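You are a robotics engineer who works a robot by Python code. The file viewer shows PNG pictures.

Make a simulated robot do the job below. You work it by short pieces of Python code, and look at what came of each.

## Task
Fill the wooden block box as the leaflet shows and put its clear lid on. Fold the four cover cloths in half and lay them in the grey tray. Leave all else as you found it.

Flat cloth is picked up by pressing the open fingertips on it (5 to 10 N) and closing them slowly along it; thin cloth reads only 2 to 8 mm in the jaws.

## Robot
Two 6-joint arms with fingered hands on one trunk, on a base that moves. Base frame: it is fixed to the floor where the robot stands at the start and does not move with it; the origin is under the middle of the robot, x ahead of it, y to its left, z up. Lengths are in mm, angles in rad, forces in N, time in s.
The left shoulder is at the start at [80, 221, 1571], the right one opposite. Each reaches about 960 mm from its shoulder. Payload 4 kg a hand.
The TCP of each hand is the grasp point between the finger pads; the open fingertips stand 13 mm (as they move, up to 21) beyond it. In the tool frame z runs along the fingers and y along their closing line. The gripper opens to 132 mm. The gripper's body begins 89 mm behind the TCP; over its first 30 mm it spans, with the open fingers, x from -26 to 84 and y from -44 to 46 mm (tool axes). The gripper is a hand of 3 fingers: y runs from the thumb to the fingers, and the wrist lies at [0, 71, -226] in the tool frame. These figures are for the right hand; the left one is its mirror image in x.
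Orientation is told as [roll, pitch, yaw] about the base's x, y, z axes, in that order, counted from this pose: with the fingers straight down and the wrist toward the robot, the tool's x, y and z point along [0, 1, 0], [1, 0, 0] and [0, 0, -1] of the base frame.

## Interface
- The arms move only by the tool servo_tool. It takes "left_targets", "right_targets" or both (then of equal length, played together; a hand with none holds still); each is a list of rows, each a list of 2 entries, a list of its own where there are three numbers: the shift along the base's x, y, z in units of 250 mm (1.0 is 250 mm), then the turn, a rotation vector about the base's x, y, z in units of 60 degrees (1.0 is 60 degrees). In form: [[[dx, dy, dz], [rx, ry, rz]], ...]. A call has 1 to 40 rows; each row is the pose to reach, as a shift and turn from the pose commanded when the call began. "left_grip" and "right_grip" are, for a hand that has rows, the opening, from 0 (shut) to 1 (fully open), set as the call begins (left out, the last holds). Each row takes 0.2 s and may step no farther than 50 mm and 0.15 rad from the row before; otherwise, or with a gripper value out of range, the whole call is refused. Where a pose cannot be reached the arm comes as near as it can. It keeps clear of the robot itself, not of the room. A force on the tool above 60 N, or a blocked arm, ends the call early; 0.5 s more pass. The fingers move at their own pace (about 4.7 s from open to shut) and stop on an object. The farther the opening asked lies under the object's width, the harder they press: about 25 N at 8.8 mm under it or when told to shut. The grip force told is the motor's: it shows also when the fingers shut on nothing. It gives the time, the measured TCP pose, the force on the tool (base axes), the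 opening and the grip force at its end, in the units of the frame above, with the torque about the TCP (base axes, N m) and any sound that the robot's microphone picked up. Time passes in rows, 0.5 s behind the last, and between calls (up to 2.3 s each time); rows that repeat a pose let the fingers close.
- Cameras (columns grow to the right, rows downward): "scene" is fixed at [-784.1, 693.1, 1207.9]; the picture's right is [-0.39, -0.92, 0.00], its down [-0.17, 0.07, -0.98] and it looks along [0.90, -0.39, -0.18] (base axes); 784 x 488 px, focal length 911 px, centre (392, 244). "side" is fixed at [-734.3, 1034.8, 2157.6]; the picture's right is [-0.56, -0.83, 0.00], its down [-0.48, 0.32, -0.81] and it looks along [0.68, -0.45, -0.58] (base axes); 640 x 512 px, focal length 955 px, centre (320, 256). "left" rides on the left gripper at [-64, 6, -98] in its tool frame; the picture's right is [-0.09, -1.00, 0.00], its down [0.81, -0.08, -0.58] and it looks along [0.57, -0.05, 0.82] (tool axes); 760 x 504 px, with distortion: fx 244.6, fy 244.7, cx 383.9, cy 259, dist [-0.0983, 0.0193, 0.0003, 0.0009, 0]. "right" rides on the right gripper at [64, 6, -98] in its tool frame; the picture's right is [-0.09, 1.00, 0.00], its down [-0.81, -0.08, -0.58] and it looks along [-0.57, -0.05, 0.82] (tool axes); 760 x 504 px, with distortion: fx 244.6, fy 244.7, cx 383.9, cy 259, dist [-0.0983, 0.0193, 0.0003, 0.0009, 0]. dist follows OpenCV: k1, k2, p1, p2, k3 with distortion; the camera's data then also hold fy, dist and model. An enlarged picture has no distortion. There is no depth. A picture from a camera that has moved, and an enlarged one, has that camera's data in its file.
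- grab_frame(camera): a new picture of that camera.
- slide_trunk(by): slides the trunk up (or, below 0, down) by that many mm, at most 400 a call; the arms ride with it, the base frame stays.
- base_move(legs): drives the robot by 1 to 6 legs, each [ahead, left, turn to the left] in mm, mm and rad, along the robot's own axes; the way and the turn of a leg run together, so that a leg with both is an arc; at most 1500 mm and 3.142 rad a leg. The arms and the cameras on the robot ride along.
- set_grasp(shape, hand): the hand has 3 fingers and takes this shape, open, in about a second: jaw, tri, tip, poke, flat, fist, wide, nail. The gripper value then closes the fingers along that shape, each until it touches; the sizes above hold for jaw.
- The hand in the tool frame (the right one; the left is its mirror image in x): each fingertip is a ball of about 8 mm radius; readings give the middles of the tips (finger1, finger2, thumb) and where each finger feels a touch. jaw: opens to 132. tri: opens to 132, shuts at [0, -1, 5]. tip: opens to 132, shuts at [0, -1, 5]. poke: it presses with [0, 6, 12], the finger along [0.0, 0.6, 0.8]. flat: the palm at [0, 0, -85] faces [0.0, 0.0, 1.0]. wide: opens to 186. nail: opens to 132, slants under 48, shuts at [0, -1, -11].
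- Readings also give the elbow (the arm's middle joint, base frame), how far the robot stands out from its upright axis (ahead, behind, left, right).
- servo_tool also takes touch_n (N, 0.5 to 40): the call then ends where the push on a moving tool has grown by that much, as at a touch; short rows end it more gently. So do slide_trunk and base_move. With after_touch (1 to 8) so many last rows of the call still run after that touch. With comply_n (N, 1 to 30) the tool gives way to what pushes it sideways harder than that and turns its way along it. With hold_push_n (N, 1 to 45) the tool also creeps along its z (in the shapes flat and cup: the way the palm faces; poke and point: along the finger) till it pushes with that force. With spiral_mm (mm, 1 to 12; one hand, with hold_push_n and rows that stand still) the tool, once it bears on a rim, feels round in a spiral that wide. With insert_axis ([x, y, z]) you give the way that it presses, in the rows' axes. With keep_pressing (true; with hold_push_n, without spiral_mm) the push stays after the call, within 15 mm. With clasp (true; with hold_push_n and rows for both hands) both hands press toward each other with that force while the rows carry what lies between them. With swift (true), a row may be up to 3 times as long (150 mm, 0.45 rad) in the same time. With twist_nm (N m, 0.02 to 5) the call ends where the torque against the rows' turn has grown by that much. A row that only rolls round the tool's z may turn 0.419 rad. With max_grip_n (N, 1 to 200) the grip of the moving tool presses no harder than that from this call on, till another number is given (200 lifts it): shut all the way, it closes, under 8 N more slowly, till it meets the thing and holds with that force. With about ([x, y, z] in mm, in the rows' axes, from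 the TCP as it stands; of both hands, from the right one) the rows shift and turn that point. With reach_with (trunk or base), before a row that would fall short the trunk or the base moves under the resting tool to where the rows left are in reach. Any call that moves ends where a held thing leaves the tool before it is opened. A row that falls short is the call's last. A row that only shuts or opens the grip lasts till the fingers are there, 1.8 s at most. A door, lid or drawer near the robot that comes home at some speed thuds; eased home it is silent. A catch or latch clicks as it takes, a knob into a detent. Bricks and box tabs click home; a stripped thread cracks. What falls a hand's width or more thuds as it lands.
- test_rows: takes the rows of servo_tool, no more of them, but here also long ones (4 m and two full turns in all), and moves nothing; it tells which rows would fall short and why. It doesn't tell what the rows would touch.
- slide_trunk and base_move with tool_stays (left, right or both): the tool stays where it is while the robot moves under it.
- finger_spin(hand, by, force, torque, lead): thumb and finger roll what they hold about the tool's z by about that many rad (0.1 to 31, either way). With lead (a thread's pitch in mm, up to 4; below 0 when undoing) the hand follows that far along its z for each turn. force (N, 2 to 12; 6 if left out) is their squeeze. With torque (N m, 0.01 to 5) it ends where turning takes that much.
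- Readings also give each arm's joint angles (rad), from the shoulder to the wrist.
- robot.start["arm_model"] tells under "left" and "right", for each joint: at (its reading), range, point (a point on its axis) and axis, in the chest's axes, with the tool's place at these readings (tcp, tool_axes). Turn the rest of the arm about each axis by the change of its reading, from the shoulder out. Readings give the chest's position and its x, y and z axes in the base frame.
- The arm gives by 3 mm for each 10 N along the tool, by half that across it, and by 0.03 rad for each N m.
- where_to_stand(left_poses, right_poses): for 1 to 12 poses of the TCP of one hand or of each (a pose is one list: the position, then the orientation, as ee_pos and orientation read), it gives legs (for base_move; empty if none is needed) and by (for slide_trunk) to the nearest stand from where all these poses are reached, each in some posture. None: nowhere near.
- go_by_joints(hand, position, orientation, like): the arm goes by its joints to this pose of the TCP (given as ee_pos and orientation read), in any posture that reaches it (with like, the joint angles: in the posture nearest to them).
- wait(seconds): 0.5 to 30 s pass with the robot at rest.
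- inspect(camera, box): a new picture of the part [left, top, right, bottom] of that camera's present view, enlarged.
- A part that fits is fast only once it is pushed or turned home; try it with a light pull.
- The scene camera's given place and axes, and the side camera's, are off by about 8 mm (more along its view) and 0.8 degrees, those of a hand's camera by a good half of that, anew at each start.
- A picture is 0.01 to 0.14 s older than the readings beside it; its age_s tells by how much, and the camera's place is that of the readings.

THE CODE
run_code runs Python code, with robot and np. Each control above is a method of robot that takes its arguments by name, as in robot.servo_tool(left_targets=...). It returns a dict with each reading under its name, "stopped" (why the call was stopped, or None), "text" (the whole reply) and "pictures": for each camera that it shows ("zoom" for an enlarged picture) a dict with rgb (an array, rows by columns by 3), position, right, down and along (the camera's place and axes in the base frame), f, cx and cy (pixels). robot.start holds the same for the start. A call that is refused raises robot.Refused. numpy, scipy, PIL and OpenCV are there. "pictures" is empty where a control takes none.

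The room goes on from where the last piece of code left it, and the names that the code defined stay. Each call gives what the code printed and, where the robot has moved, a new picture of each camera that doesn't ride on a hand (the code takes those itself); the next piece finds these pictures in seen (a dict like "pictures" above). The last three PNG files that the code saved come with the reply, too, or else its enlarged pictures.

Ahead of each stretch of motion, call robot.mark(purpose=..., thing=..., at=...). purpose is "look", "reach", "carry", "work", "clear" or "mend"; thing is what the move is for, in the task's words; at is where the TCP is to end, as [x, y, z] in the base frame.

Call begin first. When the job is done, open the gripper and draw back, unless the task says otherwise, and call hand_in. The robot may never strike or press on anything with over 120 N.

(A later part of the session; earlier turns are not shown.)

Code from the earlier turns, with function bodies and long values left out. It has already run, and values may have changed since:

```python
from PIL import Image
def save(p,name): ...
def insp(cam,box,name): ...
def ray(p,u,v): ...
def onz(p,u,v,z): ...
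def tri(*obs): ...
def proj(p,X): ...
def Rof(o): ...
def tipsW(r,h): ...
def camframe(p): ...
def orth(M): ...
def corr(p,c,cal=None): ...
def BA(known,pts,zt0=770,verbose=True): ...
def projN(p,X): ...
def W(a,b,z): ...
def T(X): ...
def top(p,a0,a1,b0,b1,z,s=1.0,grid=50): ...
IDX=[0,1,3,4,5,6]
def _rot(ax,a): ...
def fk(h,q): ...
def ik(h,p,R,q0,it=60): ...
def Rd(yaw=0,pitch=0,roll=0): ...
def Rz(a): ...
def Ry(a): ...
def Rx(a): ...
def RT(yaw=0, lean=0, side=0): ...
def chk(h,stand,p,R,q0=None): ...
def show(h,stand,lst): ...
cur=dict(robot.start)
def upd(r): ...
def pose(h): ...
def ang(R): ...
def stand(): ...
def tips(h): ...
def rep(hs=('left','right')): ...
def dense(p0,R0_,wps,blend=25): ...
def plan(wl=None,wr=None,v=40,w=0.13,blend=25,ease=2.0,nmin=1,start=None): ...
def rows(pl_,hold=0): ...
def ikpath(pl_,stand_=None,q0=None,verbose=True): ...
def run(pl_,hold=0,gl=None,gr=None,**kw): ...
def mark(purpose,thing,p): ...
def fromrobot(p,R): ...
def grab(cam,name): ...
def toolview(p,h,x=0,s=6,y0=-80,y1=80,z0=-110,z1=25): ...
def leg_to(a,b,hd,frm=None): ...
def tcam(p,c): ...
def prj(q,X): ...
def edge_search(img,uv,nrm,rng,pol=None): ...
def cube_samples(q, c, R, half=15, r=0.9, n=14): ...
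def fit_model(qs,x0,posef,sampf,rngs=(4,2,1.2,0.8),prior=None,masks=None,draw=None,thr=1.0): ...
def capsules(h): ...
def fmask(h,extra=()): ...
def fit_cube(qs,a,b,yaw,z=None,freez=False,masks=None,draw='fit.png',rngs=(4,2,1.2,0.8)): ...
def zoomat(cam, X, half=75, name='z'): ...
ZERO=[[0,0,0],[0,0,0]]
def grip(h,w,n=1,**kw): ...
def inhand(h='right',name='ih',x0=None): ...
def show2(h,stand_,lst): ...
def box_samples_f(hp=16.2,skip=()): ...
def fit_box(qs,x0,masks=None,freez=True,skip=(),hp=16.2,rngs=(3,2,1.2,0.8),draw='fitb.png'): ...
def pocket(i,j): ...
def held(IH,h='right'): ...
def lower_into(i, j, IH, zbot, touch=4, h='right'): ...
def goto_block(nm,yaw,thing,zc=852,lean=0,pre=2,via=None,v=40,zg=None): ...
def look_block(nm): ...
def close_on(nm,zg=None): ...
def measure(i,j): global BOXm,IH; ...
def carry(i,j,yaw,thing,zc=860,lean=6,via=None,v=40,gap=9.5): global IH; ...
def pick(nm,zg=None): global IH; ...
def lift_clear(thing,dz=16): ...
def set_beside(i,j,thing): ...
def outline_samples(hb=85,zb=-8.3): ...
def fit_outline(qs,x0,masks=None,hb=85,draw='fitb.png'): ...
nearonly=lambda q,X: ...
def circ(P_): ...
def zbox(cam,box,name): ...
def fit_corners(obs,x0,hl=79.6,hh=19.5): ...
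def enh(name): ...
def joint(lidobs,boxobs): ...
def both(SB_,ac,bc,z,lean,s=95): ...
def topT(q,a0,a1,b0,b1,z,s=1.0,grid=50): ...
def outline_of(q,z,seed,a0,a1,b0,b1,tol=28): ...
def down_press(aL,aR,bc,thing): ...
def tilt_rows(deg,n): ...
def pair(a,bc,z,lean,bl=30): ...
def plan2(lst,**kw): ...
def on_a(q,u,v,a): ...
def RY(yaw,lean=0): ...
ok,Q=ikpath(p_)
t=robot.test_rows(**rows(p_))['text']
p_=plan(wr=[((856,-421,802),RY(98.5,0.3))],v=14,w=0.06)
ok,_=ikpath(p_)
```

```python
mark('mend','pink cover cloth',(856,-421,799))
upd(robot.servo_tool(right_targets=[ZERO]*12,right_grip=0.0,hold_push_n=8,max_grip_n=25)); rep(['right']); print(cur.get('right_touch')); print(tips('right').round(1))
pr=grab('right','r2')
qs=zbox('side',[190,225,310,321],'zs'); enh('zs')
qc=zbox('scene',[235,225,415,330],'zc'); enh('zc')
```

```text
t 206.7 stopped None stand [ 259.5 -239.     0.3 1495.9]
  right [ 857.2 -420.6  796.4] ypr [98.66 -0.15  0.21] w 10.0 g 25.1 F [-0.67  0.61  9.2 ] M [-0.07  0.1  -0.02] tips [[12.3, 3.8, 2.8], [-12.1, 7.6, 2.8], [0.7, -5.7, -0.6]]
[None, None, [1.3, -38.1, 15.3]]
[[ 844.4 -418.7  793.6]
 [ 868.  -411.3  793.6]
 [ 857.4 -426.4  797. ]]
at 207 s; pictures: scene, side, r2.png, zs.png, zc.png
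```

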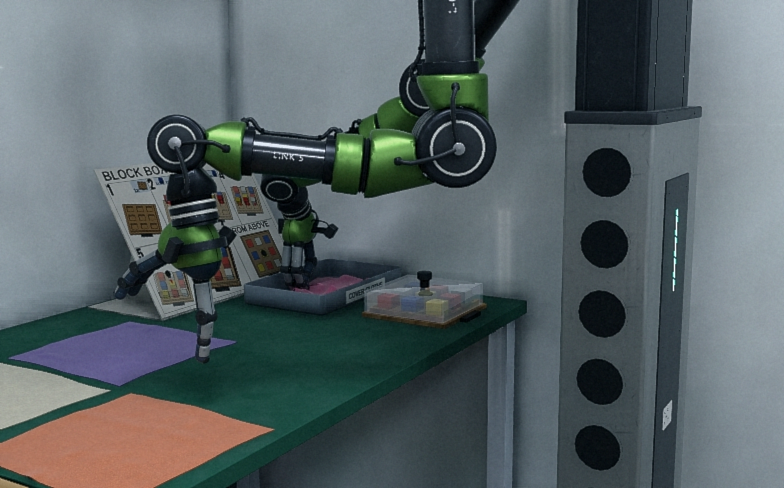

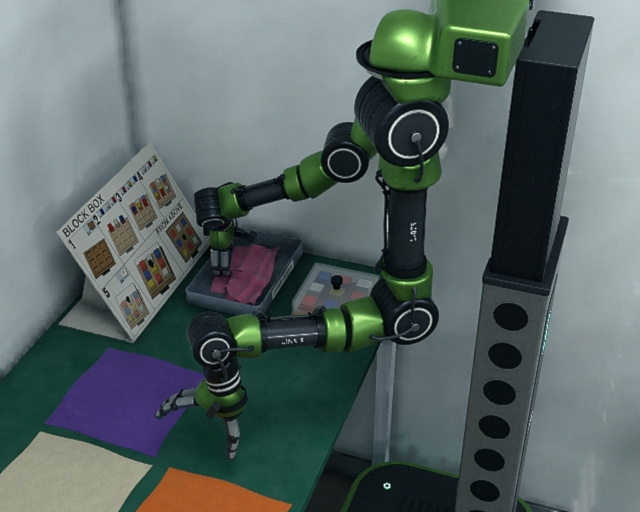

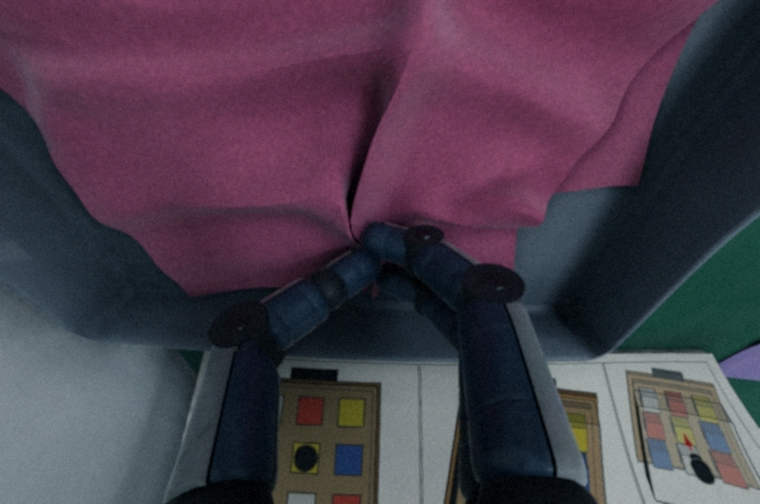

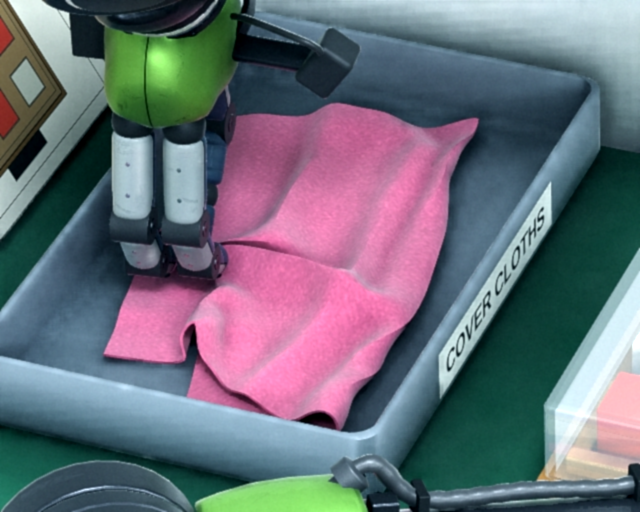

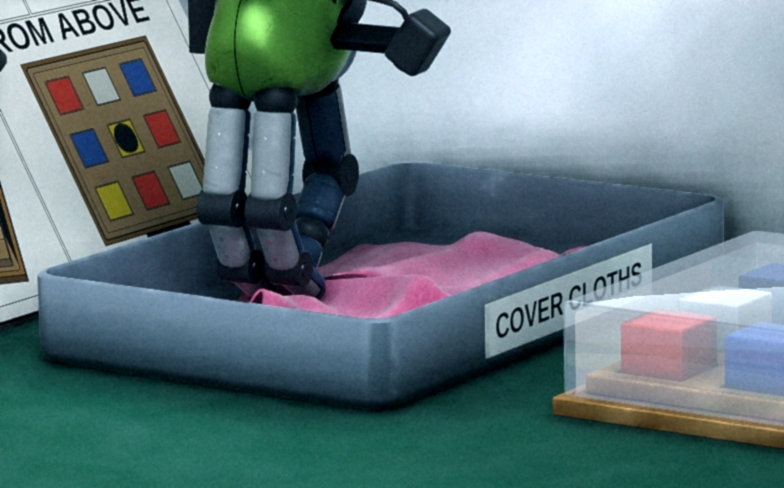

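```python
S1=(259.5,-239,0.3,1581)
for p,R in [((845,-420,960),RY(90,0)),((830,-410,1020),Ry(-np.radians(20))@RY(70,0)),((790,-330,1075),Ry(-np.radians(35))@RY(35,0)),((700,-150,1075),RT(0,40)),((620,20,1060),RT(0,45)),((620,50,1030),RT(0,42)),((615,-50,930),RT(0,28)),((611,-150,840),RT(0,12)),((611,-180,822),RT(0,10)),((611,-110,822),RT(0,10))]:
    q,e,m,ps=chk('right',S1,p,R,cur['right_joint angles']); print(p,'e %.0f m %.2f'%(e,m),q[IDX].round(2),'minb %.0f'%ps[2:,1].min(),'wrist',ps[-1].round())
```

```text
(845, -420, 960) e 0 m 0.36 [-0.21  0.39  1.1  -0.68 -1.65 -1.36] minb -421 wrist [ 845. -394. 1132.]
(830, -410, 1020) e 0 m 0.20 [-0.26  0.18  1.55 -0.66 -1.81 -0.98] minb -432 wrist [ 779. -386. 1185.]
(790, -330, 1075) e 15 m 0.00 [-0.43  0.08  1.83 -0.39 -2.01 -0.22] minb -430 wrist [ 711. -314. 1228.]
(700, -150, 1075) e 0 m 0.09 [-0.85  0.1   1.82  0.   -1.92  0.86] minb -403 wrist [ 609. -150. 1223.]
(620, 20, 1060) e 0 m 0.28 [-1.23  0.35  1.41 -0.08 -1.73  1.22] minb -304 wrist [ 517.   20. 1200.]
(620, 50, 1030) e 0 m 0.38 [-1.23  0.45  1.19 -0.03 -1.63  1.23] minb -274 wrist [ 524.   50. 1175.]
(615, -50, 930) e 0 m 0.42 [-1.05  0.26  1.23  0.18 -1.59  1.05] minb -344 wrist [ 557.  -50. 1094.]
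(611, -150, 840) e 0 m 0.42 [-0.81  0.21  1.03  0.35 -1.59  0.76] minb -376 wrist [ 600. -150. 1014.]
(611, -180, 822) e 0 m 0.42 [-0.75  0.19  1.    0.35 -1.58  0.68] minb -386 wrist [ 606. -180.  996.]
(611, -110, 822) e 0 m 0.55 [-0.86  0.38  0.71  0.39 -1.46  0.74] minb -327 wrist [ 606. -110.  996.]
at 207 s; pictures: none, as the robot has not moved
```

```python
mark('mend','pink cover cloth',(857,-421,882))
upd(robot.slide_trunk(by=85)); rep()
pr=grab('right','r3')
qs=zbox('side',[170,190,330,318],'zs'); enh('zs')
qc=zbox('scene',[215,190,435,330],'zc'); enh('zc')
```

```text
t 208.3 stopped None stand [ 259.3 -239.     0.3 1580.5]
  left [640.6 169.2 975.6] ypr [-0.13 27.79  0.04] w 130.6 g 0.1 F [-0.84 -1.49 -0.7 ] M [ 0.15 -0.16  0.1 ] tips [[-12.0, 73.6, 5.4], [11.3, 73.4, 5.9], [-0.6, -74.5, 4.2]]
  right [ 855.8 -421.   877.4] ypr [98.66 -0.21  0.26] w 2.9 g 24.7 F [ 0.07  0.44 -0.7 ] M [-0.09  0.01  0.  ] tips [[12.5, 0.3, 3.2], [-11.7, 4.3, 3.6], [0.2, -3.0, -1.9]]
at 208 s; pictures: scene, side, r3.png, zs.png, zc.png
```

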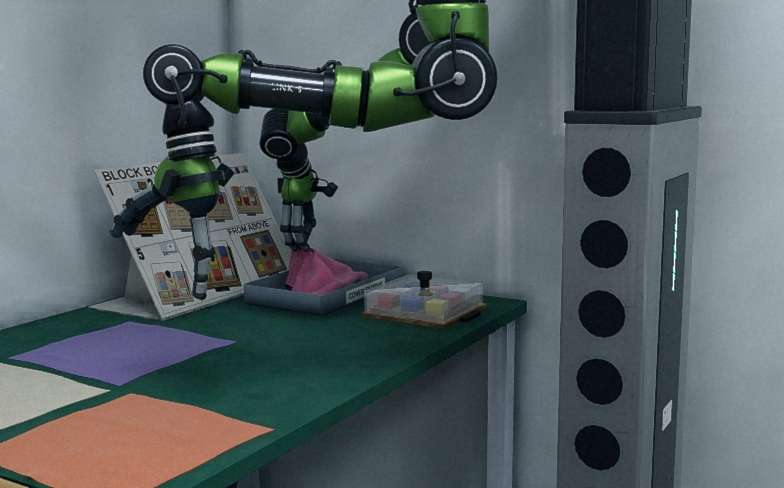

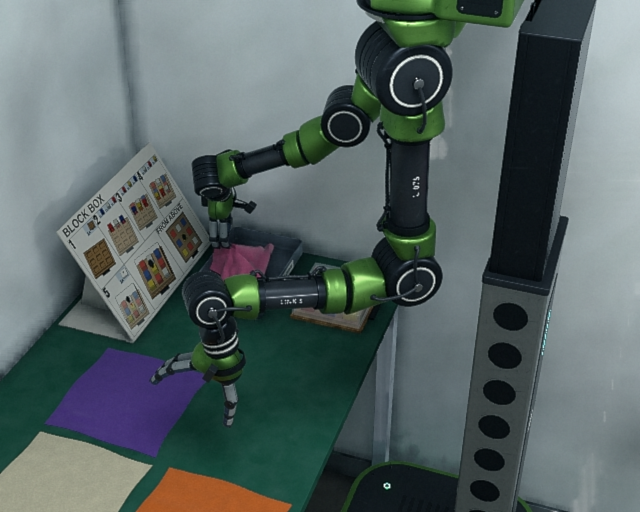

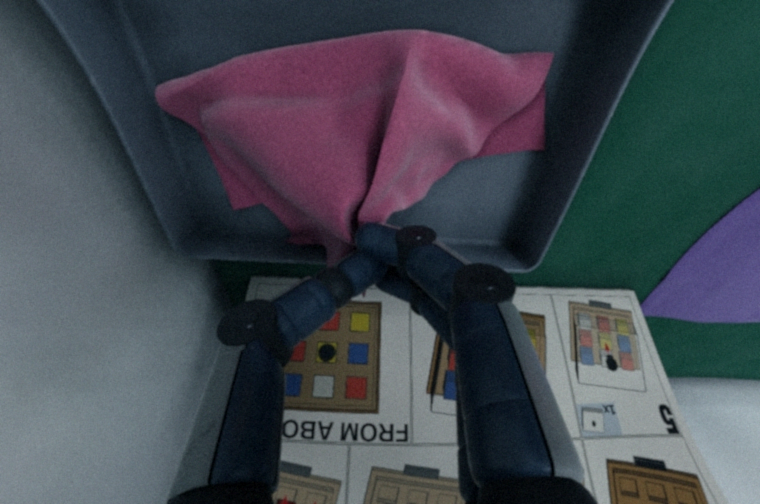

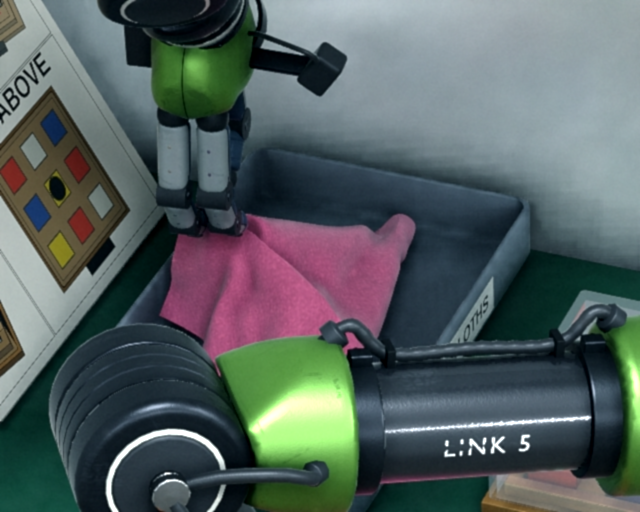

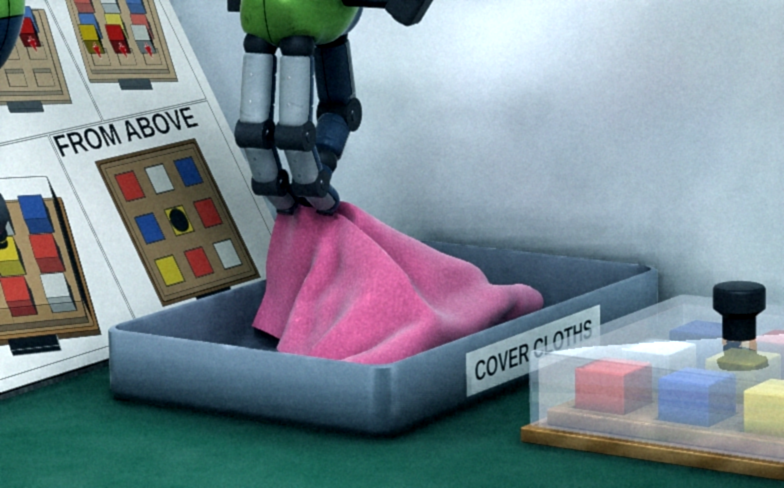

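```python
wr=[((845,-418,965),RY(90,0),40),((820,-400,1035),Ry(-np.radians(26))@RY(62,0),40),((775,-300,1066),Ry(-np.radians(43))@RY(25,0),50),((690,-150,1066),RT(0,45),50),((625,-35,1056),RT(0,44))]
p_=plan(wr=wr,v=30,w=0.11,ease=3); ok,Q=ikpath(p_); print(len(p_['right']))
wr2=[((620,-130,950),RT(0,32),50),((612,-215,850),RT(0,16),30),((611,-250,824),RT(0,12))]
p2=plan(wr=wr2,v=25,w=0.11,ease=3,start={'right':p_['right'][-1]}); ikpath(p2,q0=Q)
```

```text
right 29 rows; max err 0.0 min marg 0.07 maxdq 0.15 min b of arm -440 end q [-1.17  0.22  1.59 -0.06 -1.78  1.16] 
29
right 16 rows; max err 0.0 min marg 0.23 maxdq 0.06 min b of arm -431 end q [-0.62  0.03  1.21  0.28 -1.64  0.59]
at 208 s; pictures: none, as the robot has not moved
```

```python
mark('mend','pink cover cloth',(625,-35,1056))
run(p_); rep()
pr=grab('right','r4'); pl_=grab('left','l4')
qc=zbox('scene',[110,60,470,440],'zc'); enh('zc')
```

```text
t 214.6 stopped None stand [ 259.3 -239.     0.3 1580.5]
  left [641.  170.2 976.4] ypr [-0.13 27.79  0.04] w 130.6 g 0.0 F [-0.72 -1.33 -0.7 ] M [ 0.15 -0.13  0.09] tips [[-12.0, 73.6, 5.4], [11.3, 73.4, 5.9], [-0.6, -74.5, 4.2]]
  right [ 625.8  -35.  1056.8] ypr [-0.58 43.89 -0.77] w 0.7 g 25.0 F [ 2.45  2.18 -1.3 ] M [-0.31  0.22 -0.22] tips [[12.8, -0.9, 3.6], [-11.7, 4.3, 3.6], [-0.1, -3.6, 0.1]]
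at 215 s; pictures: scene, side, r4.png, l4.png, zc.png
```

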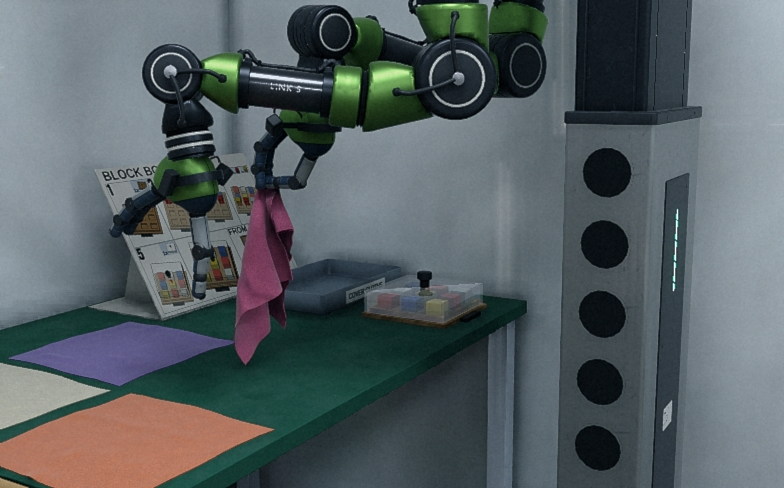

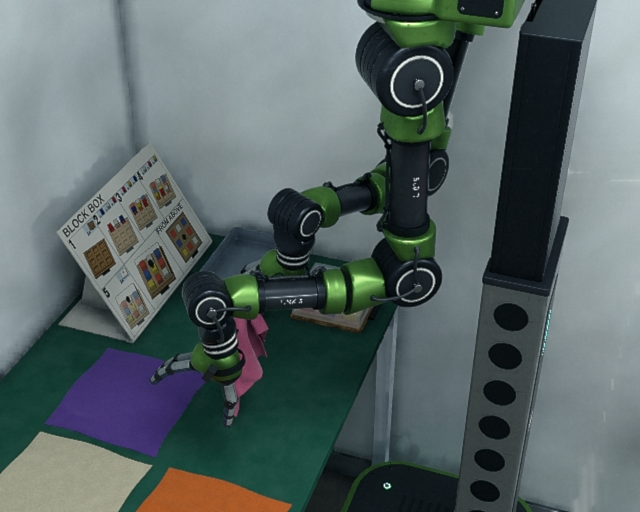

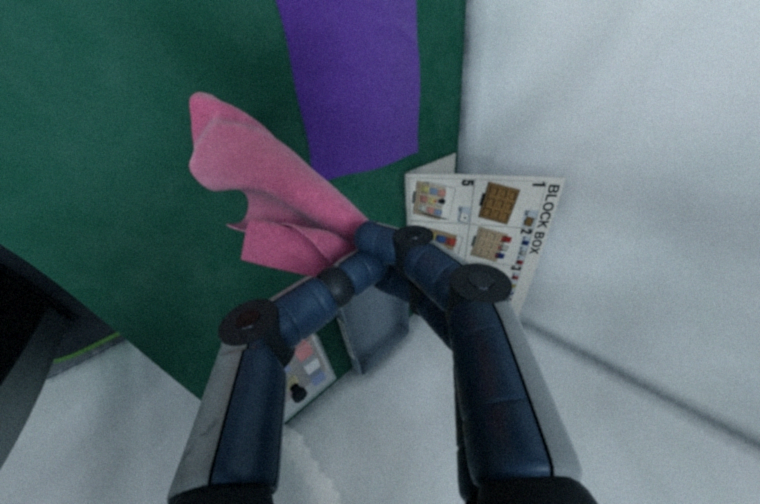

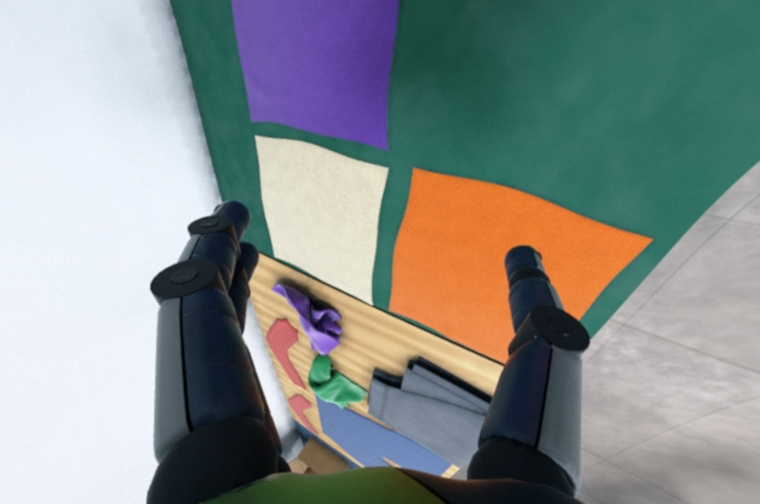

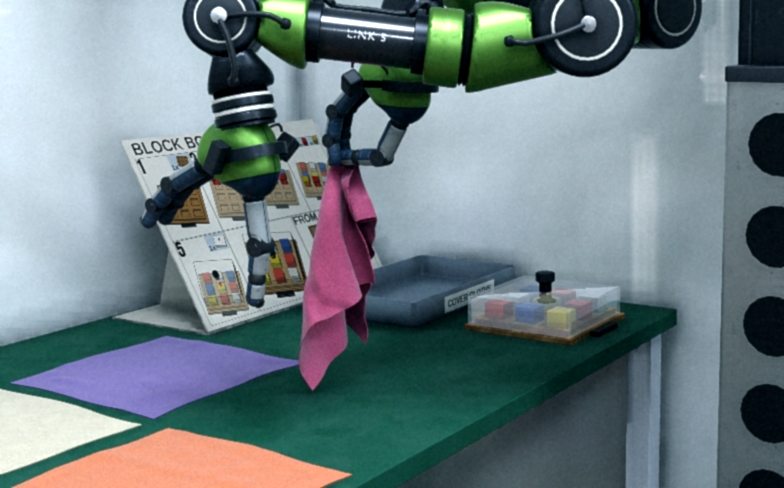

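```python
qc=zbox('scene',[130,175,450,374],'zc'); enh('zc')
qs=zbox('side',[180,270,340,430],'zs'); enh('zs')
qr=zbox('right',[150,70,450,300],'zr'); enh('zr')
```

```text
at 219 s; pictures: zc.png, zs.png, zr.png
```

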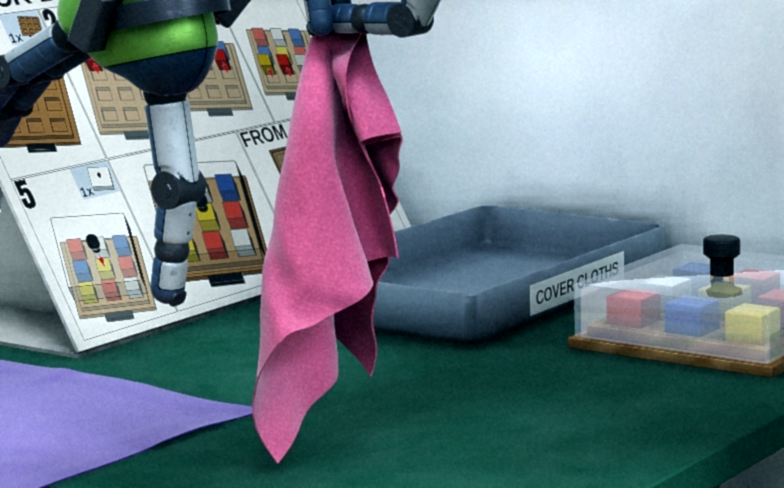

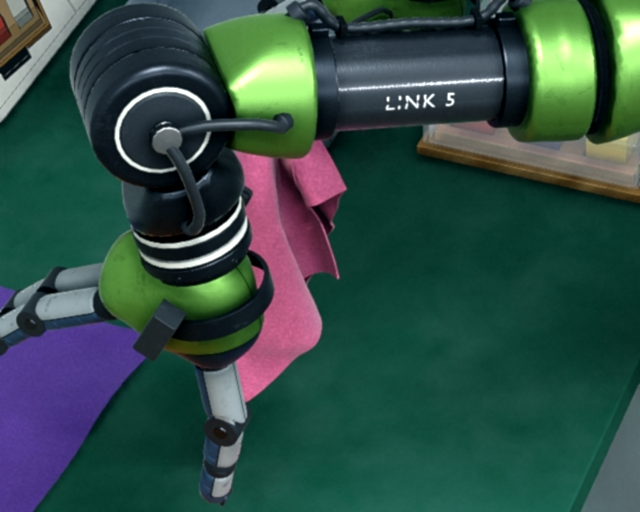

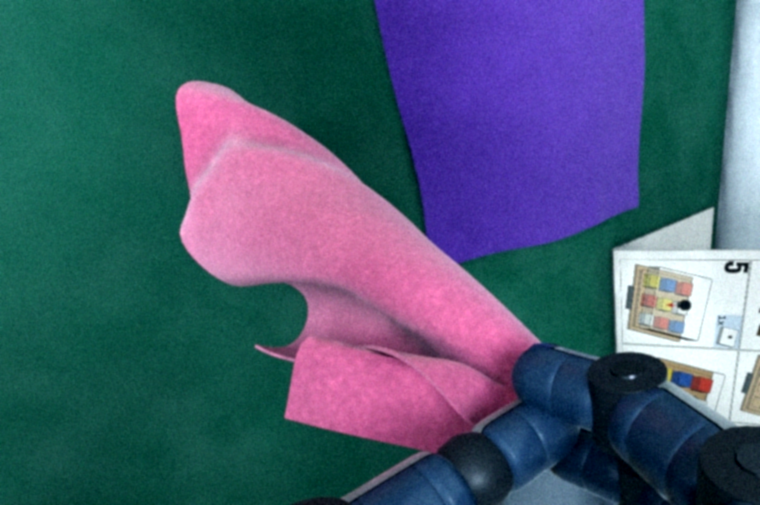

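```python
def epi(q1,u,v,q2,ds):
    o,d=ray(q1,u,v)
    for t in ds:
        X=o+d*t; print(X.round(),prj(q2,X).round())
o,d=ray(qc,278,463); t0=(np.array([625,-35,800])-o)@d
print('low'); epi(qc,278,463,qr,t0+np.arange(-120,80,20))
o,d=ray(qc,373,376); t0=(np.array([625,-35,800])-o)@d
print('2nd'); epi(qc,373,376,qr,t0+np.arange(-100,100,20))
print(tri((qc,396,256),(qs,338,279)),tri((qc,401,135),(qs,346,187)),tri((qc,372,285),(qs,320,335)))
print(qc['position'],qs['position'])
```

```text
low
[581.  85. 819.] [-13. -45.]
[593.  71. 813.] [60. 10.]
[606.  56. 807.] [120.  55.]
[618.  42. 801.] [170.  93.]
[631.  27. 795.] [212. 125.]
[643.  13. 789.] [249. 152.]
[655.  -2. 783.] [280. 176.]
[668. -16. 777.] [308. 197.]
[680. -31. 771.] [332. 215.]
[693. -45. 765.] [354. 232.]
2nd
[559.  24. 858.] [ 32. 161.]
[571.   9. 853.] [100. 198.]
[583.  -6. 848.] [156. 229.]
[594. -21. 842.] [203. 254.]
[606. -36. 837.] [243. 276.]
[618. -51. 832.] [277. 294.]
[630. -67. 826.] [307. 311.]
[642. -82. 821.] [333. 325.]
[654. -97. 816.] [356. 337.]
[ 666. -112.  810.] [377. 348.]
(array([592.  , -43.73, 912.77]), [0.3, 0.3]) (array([584.55, -43.2 , 988.48]), [0.3, 0.3]) (array([586.06,  -6.95, 901.73]), [3.5, 3.5])
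[-222.92 1016.92 1209.4 ] [   9.57 1266.05 2166.38]
at 219 s; pictures: none, as the robot has not moved
```

```python
for wr2 in ([((585,-75,990),RT(0,36),50),((535,-150,905),RT(0,22),40),((520,-215,860),RT(0,14))],
            [((585,-75,990),RY(-15,36),50),((535,-150,905),RY(-25,22),40),((520,-215,860),RY(-25,14))]):
    p2=plan(wr=wr2,v=22,w=0.11,ease=3); ikpath(p2)
S1=stand()
for yaw in (0,-30,-45,-60):
  for p in [(620,-20,797),(650,-40,797),(560,30,797),(700,-100,797)]:
    q,e,m,ps=chk('left',S1,p,RY(yaw,0.8),cur['left_joint angles']); print(yaw,p,'e %.0f m %.2f'%(e,m),q[IDX].round(2))
```

```text
right 17 rows; max err 0.0 min marg 0.22 maxdq 0.05 min b of arm -472 end q [-0.9  -0.14  1.5   0.36 -1.65  0.88] 
right 17 rows; max err 0.0 min marg 0.22 maxdq 0.07 min b of arm -476 end q [-0.89 -0.16  1.52  0.44 -1.48  1.27] 
0 (620, -20, 797) e 0 m 0.21 [-0.01  0.05  1.06  0.   -1.8   0.01]
0 (650, -40, 797) e 0 m 0.24 [-0.06  0.15  0.94  0.04 -1.77  0.05]
0 (560, 30, 797) e 0 m 0.20 [ 0.16 -0.1   1.23 -0.11 -1.81 -0.15]
0 (700, -100, 797) e 0 m 0.36 [-0.19  0.38  0.59  0.12 -1.65  0.16]
-30 (620, -20, 797) e 0 m 0.26 [-0.11  0.03  1.08 -0.26 -1.75 -0.38]
-30 (650, -40, 797) e 0 m 0.27 [-0.16  0.13  0.96 -0.24 -1.74 -0.33]
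-30 (560, 30, 797) e 0 m 0.29 [ 0.05 -0.14  1.26 -0.35 -1.72 -0.52]
-30 (700, -100, 797) e 0 m 0.36 [-0.28  0.37  0.6  -0.16 -1.65 -0.21]
-45 (620, -20, 797) e 0 m 0.31 [-0.16  0.01  1.11 -0.39 -1.69 -0.57]
-45 (650, -40, 797) e 0 m 0.32 [-0.2   0.11  0.99 -0.36 -1.69 -0.53]
-45 (560, 30, 797) e 0 m 0.36 [-0.   -0.17  1.29 -0.46 -1.64 -0.69]
-45 (700, -100, 797) e 0 m 0.38 [-0.31  0.34  0.65 -0.29 -1.62 -0.4 ]
-60 (620, -20, 797) e 0 m 0.40 [-0.2  -0.03  1.15 -0.5  -1.61 -0.75]
-60 (650, -40, 797) e 0 m 0.39 [-0.24  0.07  1.04 -0.48 -1.61 -0.71]
-60 (560, 30, 797) e 0 m 0.47 [-0.05 -0.2   1.32 -0.56 -1.54 -0.87]
-60 (700, -100, 797) e 0 m 0.43 [-0.35  0.3   0.72 -0.42 -1.58 -0.59]
at 219 s; pictures: none, as the robot has not moved
```

```python
mark('mend','pink cover cloth',(520,-215,860))
p2=plan(wr=[((585,-72,992),RT(0,36),50),((533,-148,905),RY(-8,22),40),((520,-215,860),RY(-12,14))],v=22,w=0.11,ease=3); ok,_=ikpath(p2); assert ok
run(p2); rep()
pr=grab('right','r5')
qc=zbox('scene',[130,220,450,419],'zc'); enh('zc')
qs=zbox('side',[180,300,380,460],'zs'); enh('zs')
```

```text
right 17 rows; max err 0.0 min marg 0.22 maxdq 0.04 min b of arm -473 end q [-0.89 -0.15  1.51  0.41 -1.58  1.07] 
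t 222.5 stopped None stand [ 259.4 -238.9    0.3 1580.5]
  left [641.  169.8 976.6] ypr [-0.13 27.79  0.04] w 130.6 g 0.1 F [-1.02 -1.23 -0.7 ] M [ 0.13 -0.19  0.08] tips [[-12.0, 73.6, 5.4], [11.3, 73.4, 5.9], [-0.6, -74.5, 4.2]]
  right [ 519.4 -214.5  860.3] ypr [-12.16  14.12  -2.5 ] w 0.6 g 24.4 F [ 0.86  1.35 -0.4 ] M [-0.23  0.14 -0.03] tips [[12.8, -0.9, 3.6], [-11.7, 4.3, 3.6], [-0.1, -2.0, -0.7]]
at 223 s; pictures: scene, side, r5.png, zc.png, zs.png
```

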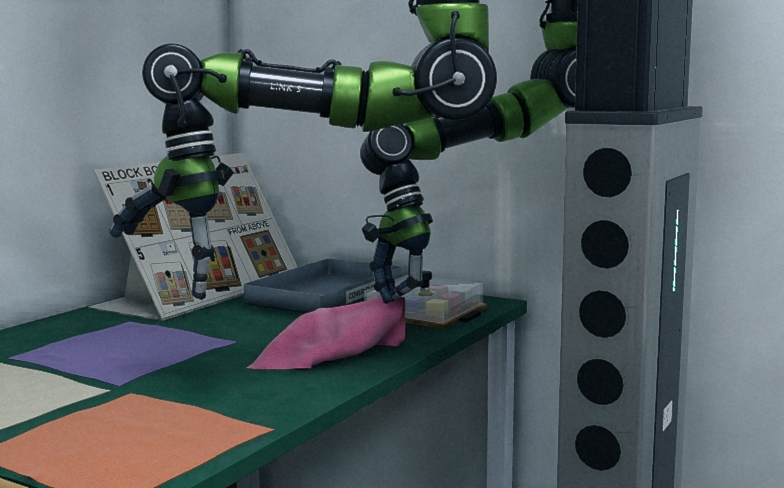

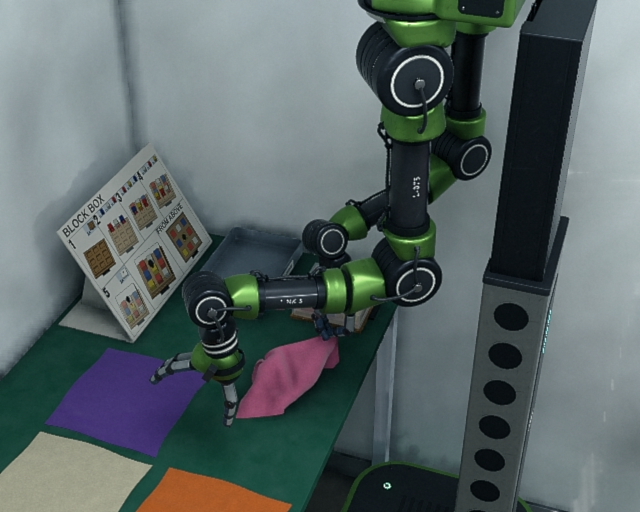

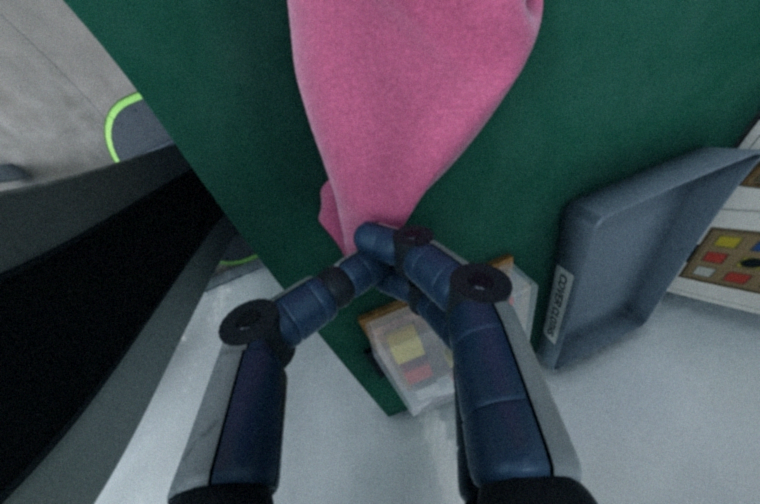

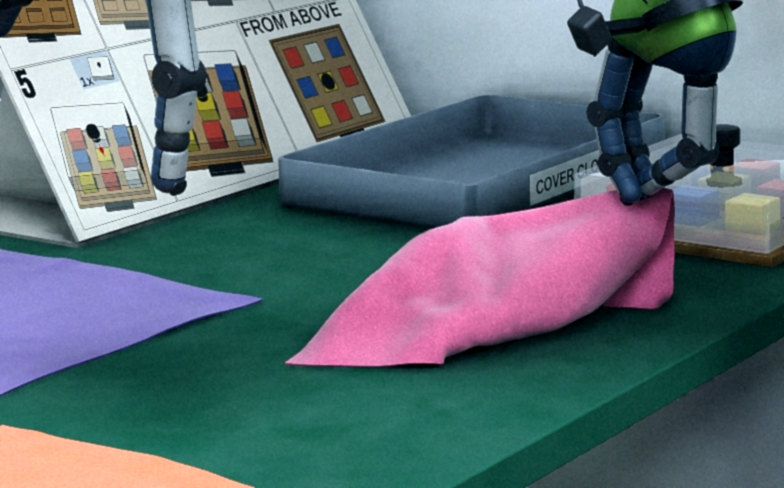

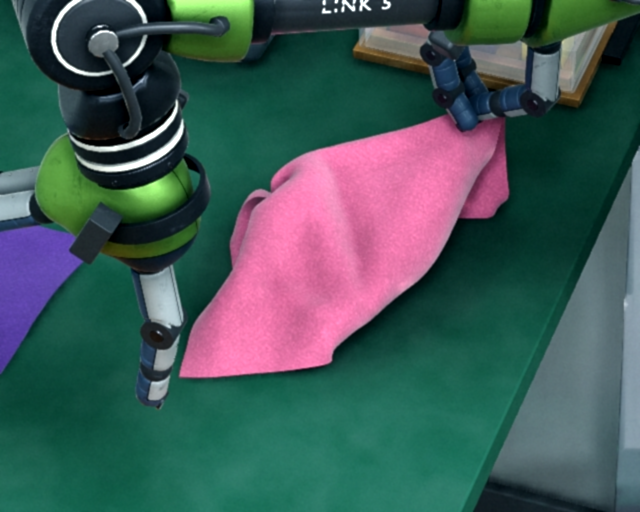

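```python
print('A',tri((qc,286,363),(qs,181,377)))
print('kink',tri((qc,444,363),(qs,332,362)))
print('pleat',tri((qc,462,218),(qs,272,185)))
for uv in [(233,268),(231,240),(250,195),(272,190),(310,153),(430,272),(460,218),(490,218),(508,195)]:
    print(uv,onz(qs,*uv,784).round(),onz(qs,*uv,810).round())
qs=zbox('side',[230,320,350,416],'zs'); enh('zs')
qr=zbox('right',[260,0,600,225],'zr'); enh('zr')
pl_=grab('left','l5')
```

```text
A (array([636.9 ,  12.82, 783.53]), [0.0, 0.0])
kink (array([551.27, -31.65, 784.5 ]), [0.5, 0.5])
pleat (array([ 619.07, -128.36,  840.5 ]), [12.4, 12.4])
(233, 268) [645. -91. 784.] [633. -65. 810.]
(231, 240) [ 657. -115.  784.] [645. -89. 810.]
(250, 195) [ 663. -161.  784.] [ 650. -134.  810.]
(272, 190) [ 651. -171.  784.] [ 638. -144.  810.]
(310, 153) [ 641. -215.  784.] [ 629. -187.  810.]
(430, 272) [ 522. -131.  784.] [ 512. -105.  810.]
(460, 218) [ 521. -188.  784.] [ 511. -160.  810.]
(490, 218) [ 502. -194.  784.] [ 493. -167.  810.]
(508, 195) [ 498. -221.  784.] [ 489. -193.  810.]
at 223 s; pictures: zs.png, zr.png, l5.png
```

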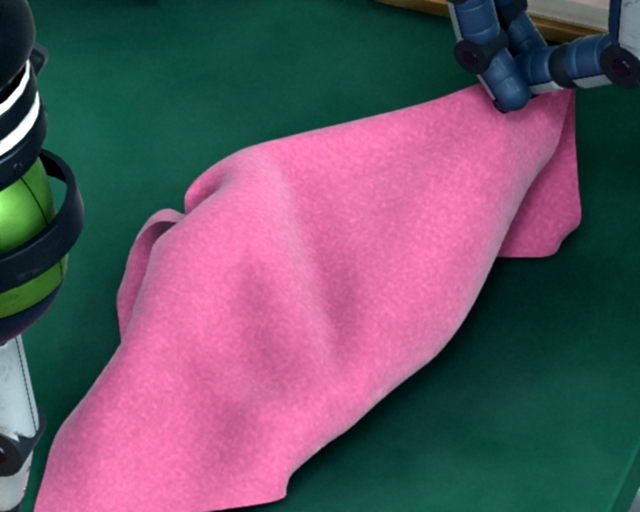

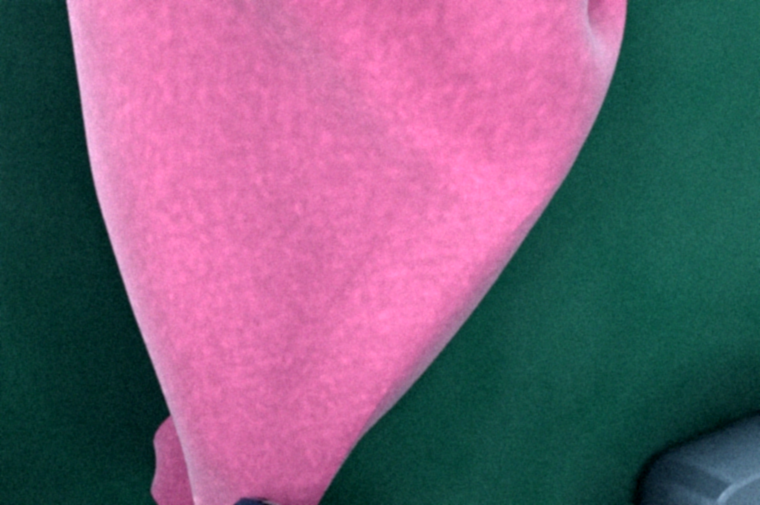

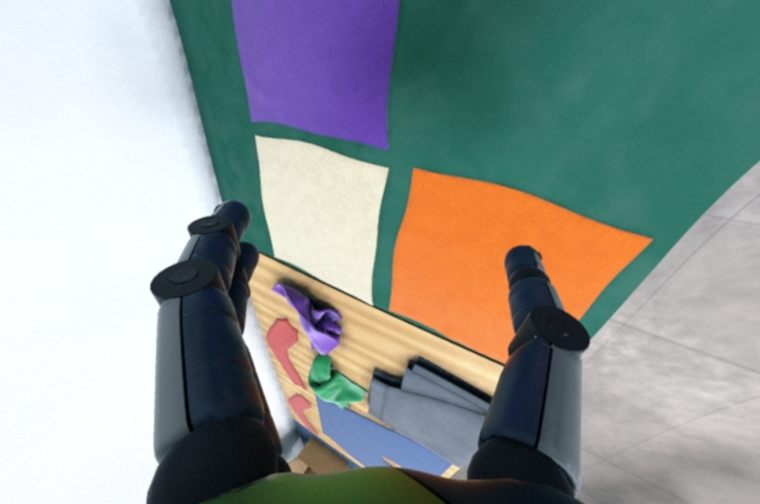

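```python
S1=stand()
for p,R in [((606,-30,797),RY(27,0.8)),((606,-30,797),RY(20,0.8)),((606,-30,850),RY(27,8)),((630,20,900),RY(27,20)),((660,70,985),RY(20,35)),((560,40,890),RY(27,25)),((490,15,805),RY(27,15)),((490,15,805),RY(45,15)),((490,15,805),RY(60,15)),((600,0,797),RY(0,0.8))]:
    q,e,m,ps=chk('left',S1,p,R,cur['left_joint angles']); print(p,ang(R).round(),'e %.0f m %.2f'%(e,m),q[IDX].round(2))
for p,R in [((620,-180,920),RY(0,22)),((750,-125,985),RY(0,35)),((670,-160,890),RY(0,22)),((600,-185,822),RY(0,10))]:
    q,e,m,ps=chk('right',S1,p,R,cur['right_joint angles']); print(p,ang(R).round(),'e %.0f m %.2f'%(e,m),q[IDX].round(2))
```

```text
(606, -30, 797) [27.  1.  0.] e 0 m 0.25 [ 0.05 -0.01  1.13  0.26 -1.76  0.38]
(606, -30, 797) [20.  1.  0.] e 0 m 0.23 [ 0.03  0.    1.12  0.2  -1.78  0.29]
(606, -30, 850) [27.  7.  4.] e 0 m 0.18 [ 0.01 -0.16  1.48  0.24 -1.83  0.45]
(630, 20, 900) [28. 18.  9.] e 0 m 0.21 [ 0.11 -0.24  1.71  0.12 -1.8   0.36]
(660, 70, 985) [24. 33. 13.] e 0 m 0.25 [ 0.24 -0.32  1.99  0.01 -1.76  0.11]
(560, 40, 890) [29. 22. 12.] e 0 m 0.37 [ 0.22 -0.46  1.83  0.06 -1.63  0.25]
(490, 15, 805) [28. 13.  7.] e 0 m 0.47 [ 0.22 -0.44  1.56  0.1  -1.54  0.22]
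(490, 15, 805) [46. 11. 11.] e 0 m 0.51 [ 0.24 -0.45  1.56  0.22 -1.5   0.48]
(490, 15, 805) [61.  7. 13.] e 0 m 0.57 [ 0.25 -0.45  1.56  0.31 -1.44  0.7 ]
(600, 0, 797) [ 0.  1. -0.] e 0 m 0.20 [ 0.05 -0.    1.12 -0.04 -1.81 -0.05]
(620, -180, 920) [ 0. 22. -0.] e 0 m 0.26 [-0.82  0.01  1.52  0.23 -1.75  0.84]
(750, -125, 985) [ 0. 35. -0.] e 0 m 0.31 [-0.78  0.25  1.37  0.06 -1.69  0.79]
(670, -160, 890) [ 0. 22. -0.] e 0 m 0.37 [-0.76  0.16  1.25  0.22 -1.64  0.76]
(600, -185, 822) [ 0. 10. -0.] e 0 m 0.41 [-0.76  0.15  1.05  0.35 -1.59  0.7 ]
at 223 s; pictures: none, as the robot has not moved
```

```python
mark('mend','pink cover cloth',(606,-32,797))
p_=plan(wl=[((615,20,900),RY(18,12),50),((606,-28,845),RY(27,3))],v=30,w=0.1,ease=2.5); ok,_=ikpath(p_); assert ok
run(p_,gl=55); rep()
pl_=grab('left','l6'); ql=tcam(pl_,'left')
ql2=zbox('left',[200,0,560,260],'zl'); enh('zl')
```

```text
left 11 rows; max err 0.0 min marg 0.05 maxdq 0.14 min b of arm -35 end q [ 0.05 -0.1   1.39  0.26 -1.89  0.43] 
t 225.5 stopped None stand [ 259.3 -239.     0.3 1580.5]
  left [605.5 -27.6 845.3] ypr [27.03  2.81  1.56] w 55.4 g 0.0 F [0.25 0.68 0.4 ] M [-0.11  0.05  0.03] tips [[-11.7, 36.1, 4.9], [11.8, 36.7, 4.6], [-0.6, -36.2, 4.6]]
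  right [ 519.2 -214.9  860.2] ypr [-12.28  14.11  -2.53] w 0.6 g 25.1 F [ 1.14  1.4  -0.1 ] M [-0.23  0.19 -0.02] tips [[12.8, -0.9, 3.6], [-11.7, 4.3, 3.6], [-0.1, -2.0, -0.7]]
at 226 s; pictures: scene, side, l6.png, zl.png
```

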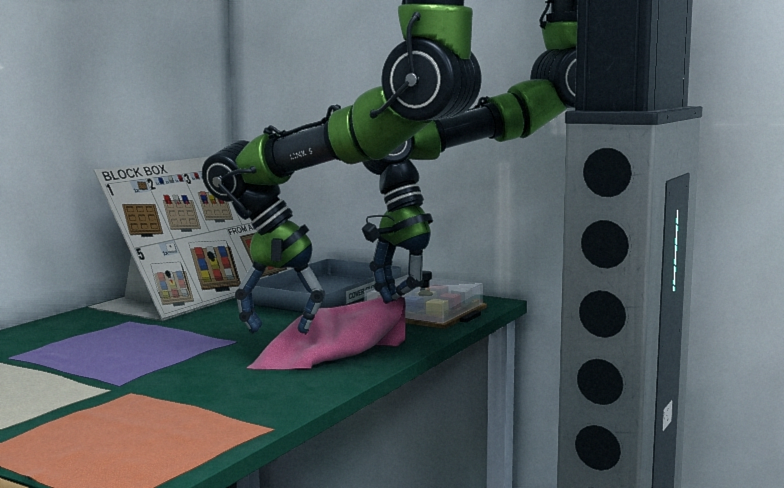

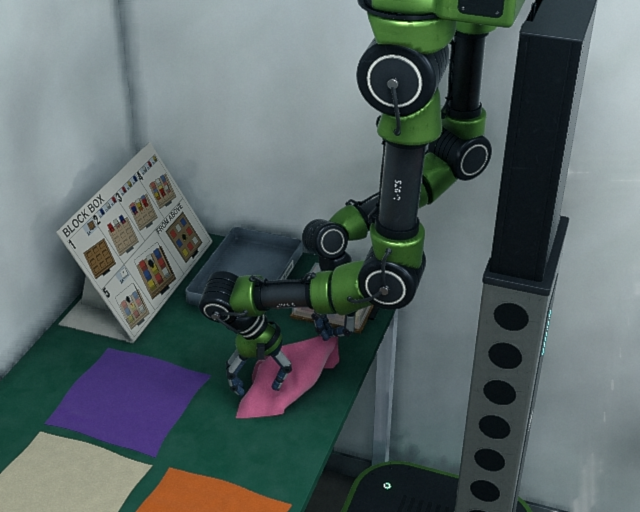

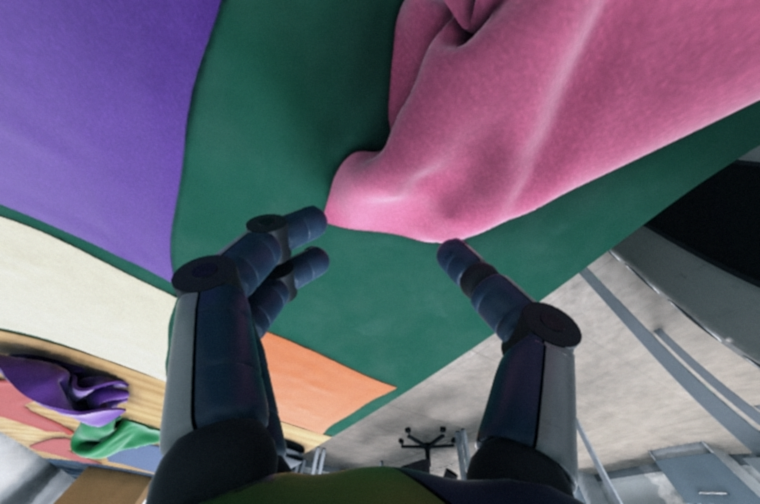

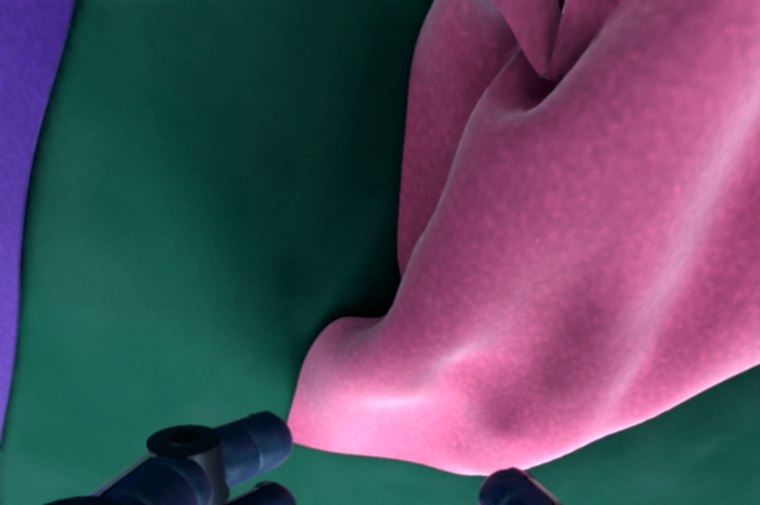

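```python
from PIL import ImageDraw
qc=zbox('scene',[220,290,380,390],'zc'); enh('zc')
qs=zbox('side',[215,345,325,433],'zs'); enh('zs')
def dots(q,name,pts,col=(255,255,0)):
    im=Image.open(name+'.png').convert('RGB'); d=ImageDraw.Draw(im)
    for X in pts:
        u,v=np.ravel(prj(q,np.array(X,float))); d.ellipse([u-4,v-4,u+4,v+4],outline=col,width=2)
    im.save(name+'.png')
for uv in [(292,443),(312,345),(340,318),(385,317),(403,280),(440,200),(470,120),(400,457),(470,475),(545,78),(400,220),(415,50)]:
    print(uv,onz(ql2,*uv,784).round(),onz(ql2,*uv,805).round())
c=np.array([602,-27,784.]); R=RY(25,0)
pts=[c+R@[-12,36,0],c+R@[12,36,0],c+R@[0,-36,0]]
for q,n in ((ql2,'zl'),(qc,'zc'),(qs,'zs')): dots(q,n,pts); dots(q,n,[x+[0,0,20] for x in pts],(0,255,255))
print(np.round(pts))
```

```text
(292, 443) [635.  10. 784.] [635.  -3. 805.]
(312, 345) [647. -32. 784.] [645. -40. 805.]
(340, 318) [642. -47. 784.] [642. -52. 805.]
(385, 317) [629. -56. 784.] [630. -60. 805.]
(403, 280) [630. -70. 784.] [631. -72. 805.]
(440, 200) [632. -94. 784.] [633. -94. 805.]
(470, 120) [ 636. -114.  784.] [ 636. -111.  805.]
(400, 457) [592. -11. 784.] [598. -21. 805.]
(470, 475) [561. -21. 784.] [571. -30. 805.]
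(545, 78) [ 624. -132.  784.] [ 626. -126.  805.]
(400, 220) [640. -83. 784.] [640. -84. 805.]
(415, 50) [ 658. -117.  784.] [ 655. -113.  805.]
[[640. -23. 784.]
 [630.  -1. 784.]
 [569. -42. 784.]]
at 226 s; pictures: zl.png, zc.png, zs.png
```

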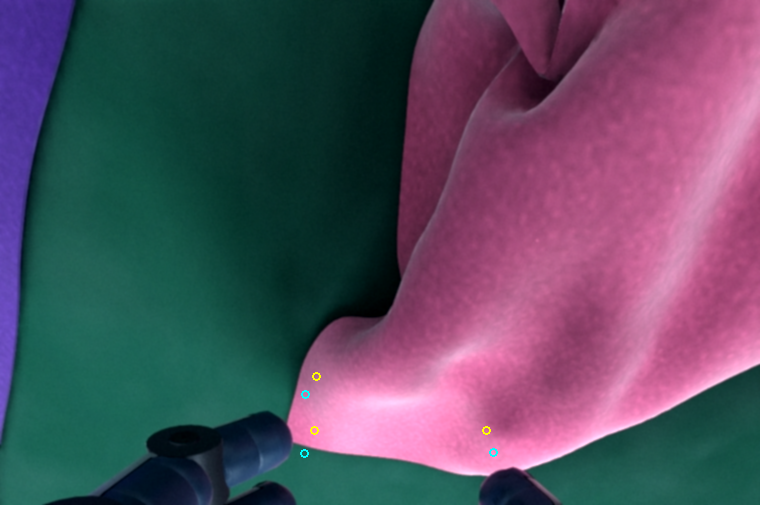

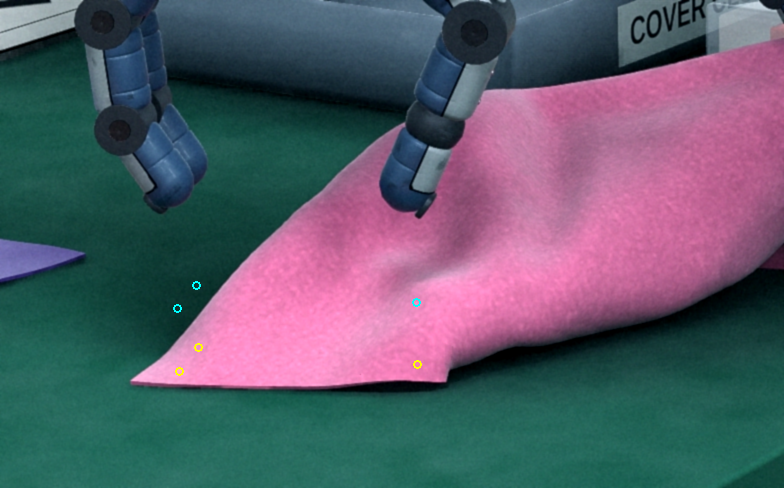

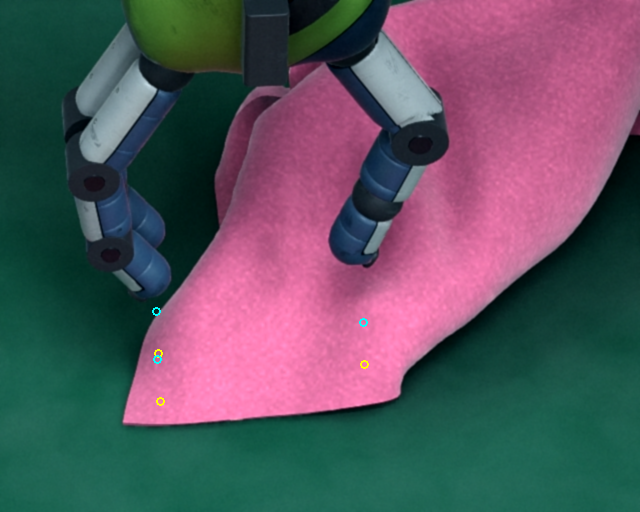

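```python
mark('mend','pink cover cloth',(599,-31,796))
p_=plan(wl=[((599,-31,799),RY(24,0.8))],v=18,w=0.06); ok,_=ikpath(p_); assert ok
run(p_); rep(['left'])
upd(robot.servo_tool(left_targets=[ZERO]*4,hold_push_n=8)); rep(['left']); print(cur.get('left_touch')); print(tips('left').round(1))
pl_=grab('left','l7')
```

```text
left 5 rows; max err 0.0 min marg 0.13 maxdq 0.08 min b of arm -22 end q [ 0.04 -0.03  1.16  0.24 -1.78  0.35] 
t 227.0 stopped None stand [ 259.4 -238.9    0.3 1580.5]
  left [599.8 -31.6 799.2] ypr [24.24  0.78  0.22] w 55.4 g 0.1 F [0.19 0.6  0.5 ] M [-0.12  0.02  0.05] tips [[-11.7, 36.1, 4.9], [11.8, 36.7, 4.6], [-0.6, -36.2, 4.6]]
t 228.2 stopped None stand [ 259.4 -238.9    0.3 1580.7]
  left [599.1 -31.4 795.1] ypr [24.35  0.67  0.18] w 55.8 g 0.0 F [-0.11  2.06 10.7 ] M [-0.16  0.08  0.09] tips [[-11.7, 36.1, 4.9], [11.8, 36.7, 4.6], [-0.6, -36.2, 4.6]]
[None, [11.0, 7.1, 14.1], None]
[[636.9 -27.1 790.7]
 [627.7  -5.5 790.9]
 [566.4 -46.8 790.1]]
at 228 s; pictures: scene, side, l7.png
```

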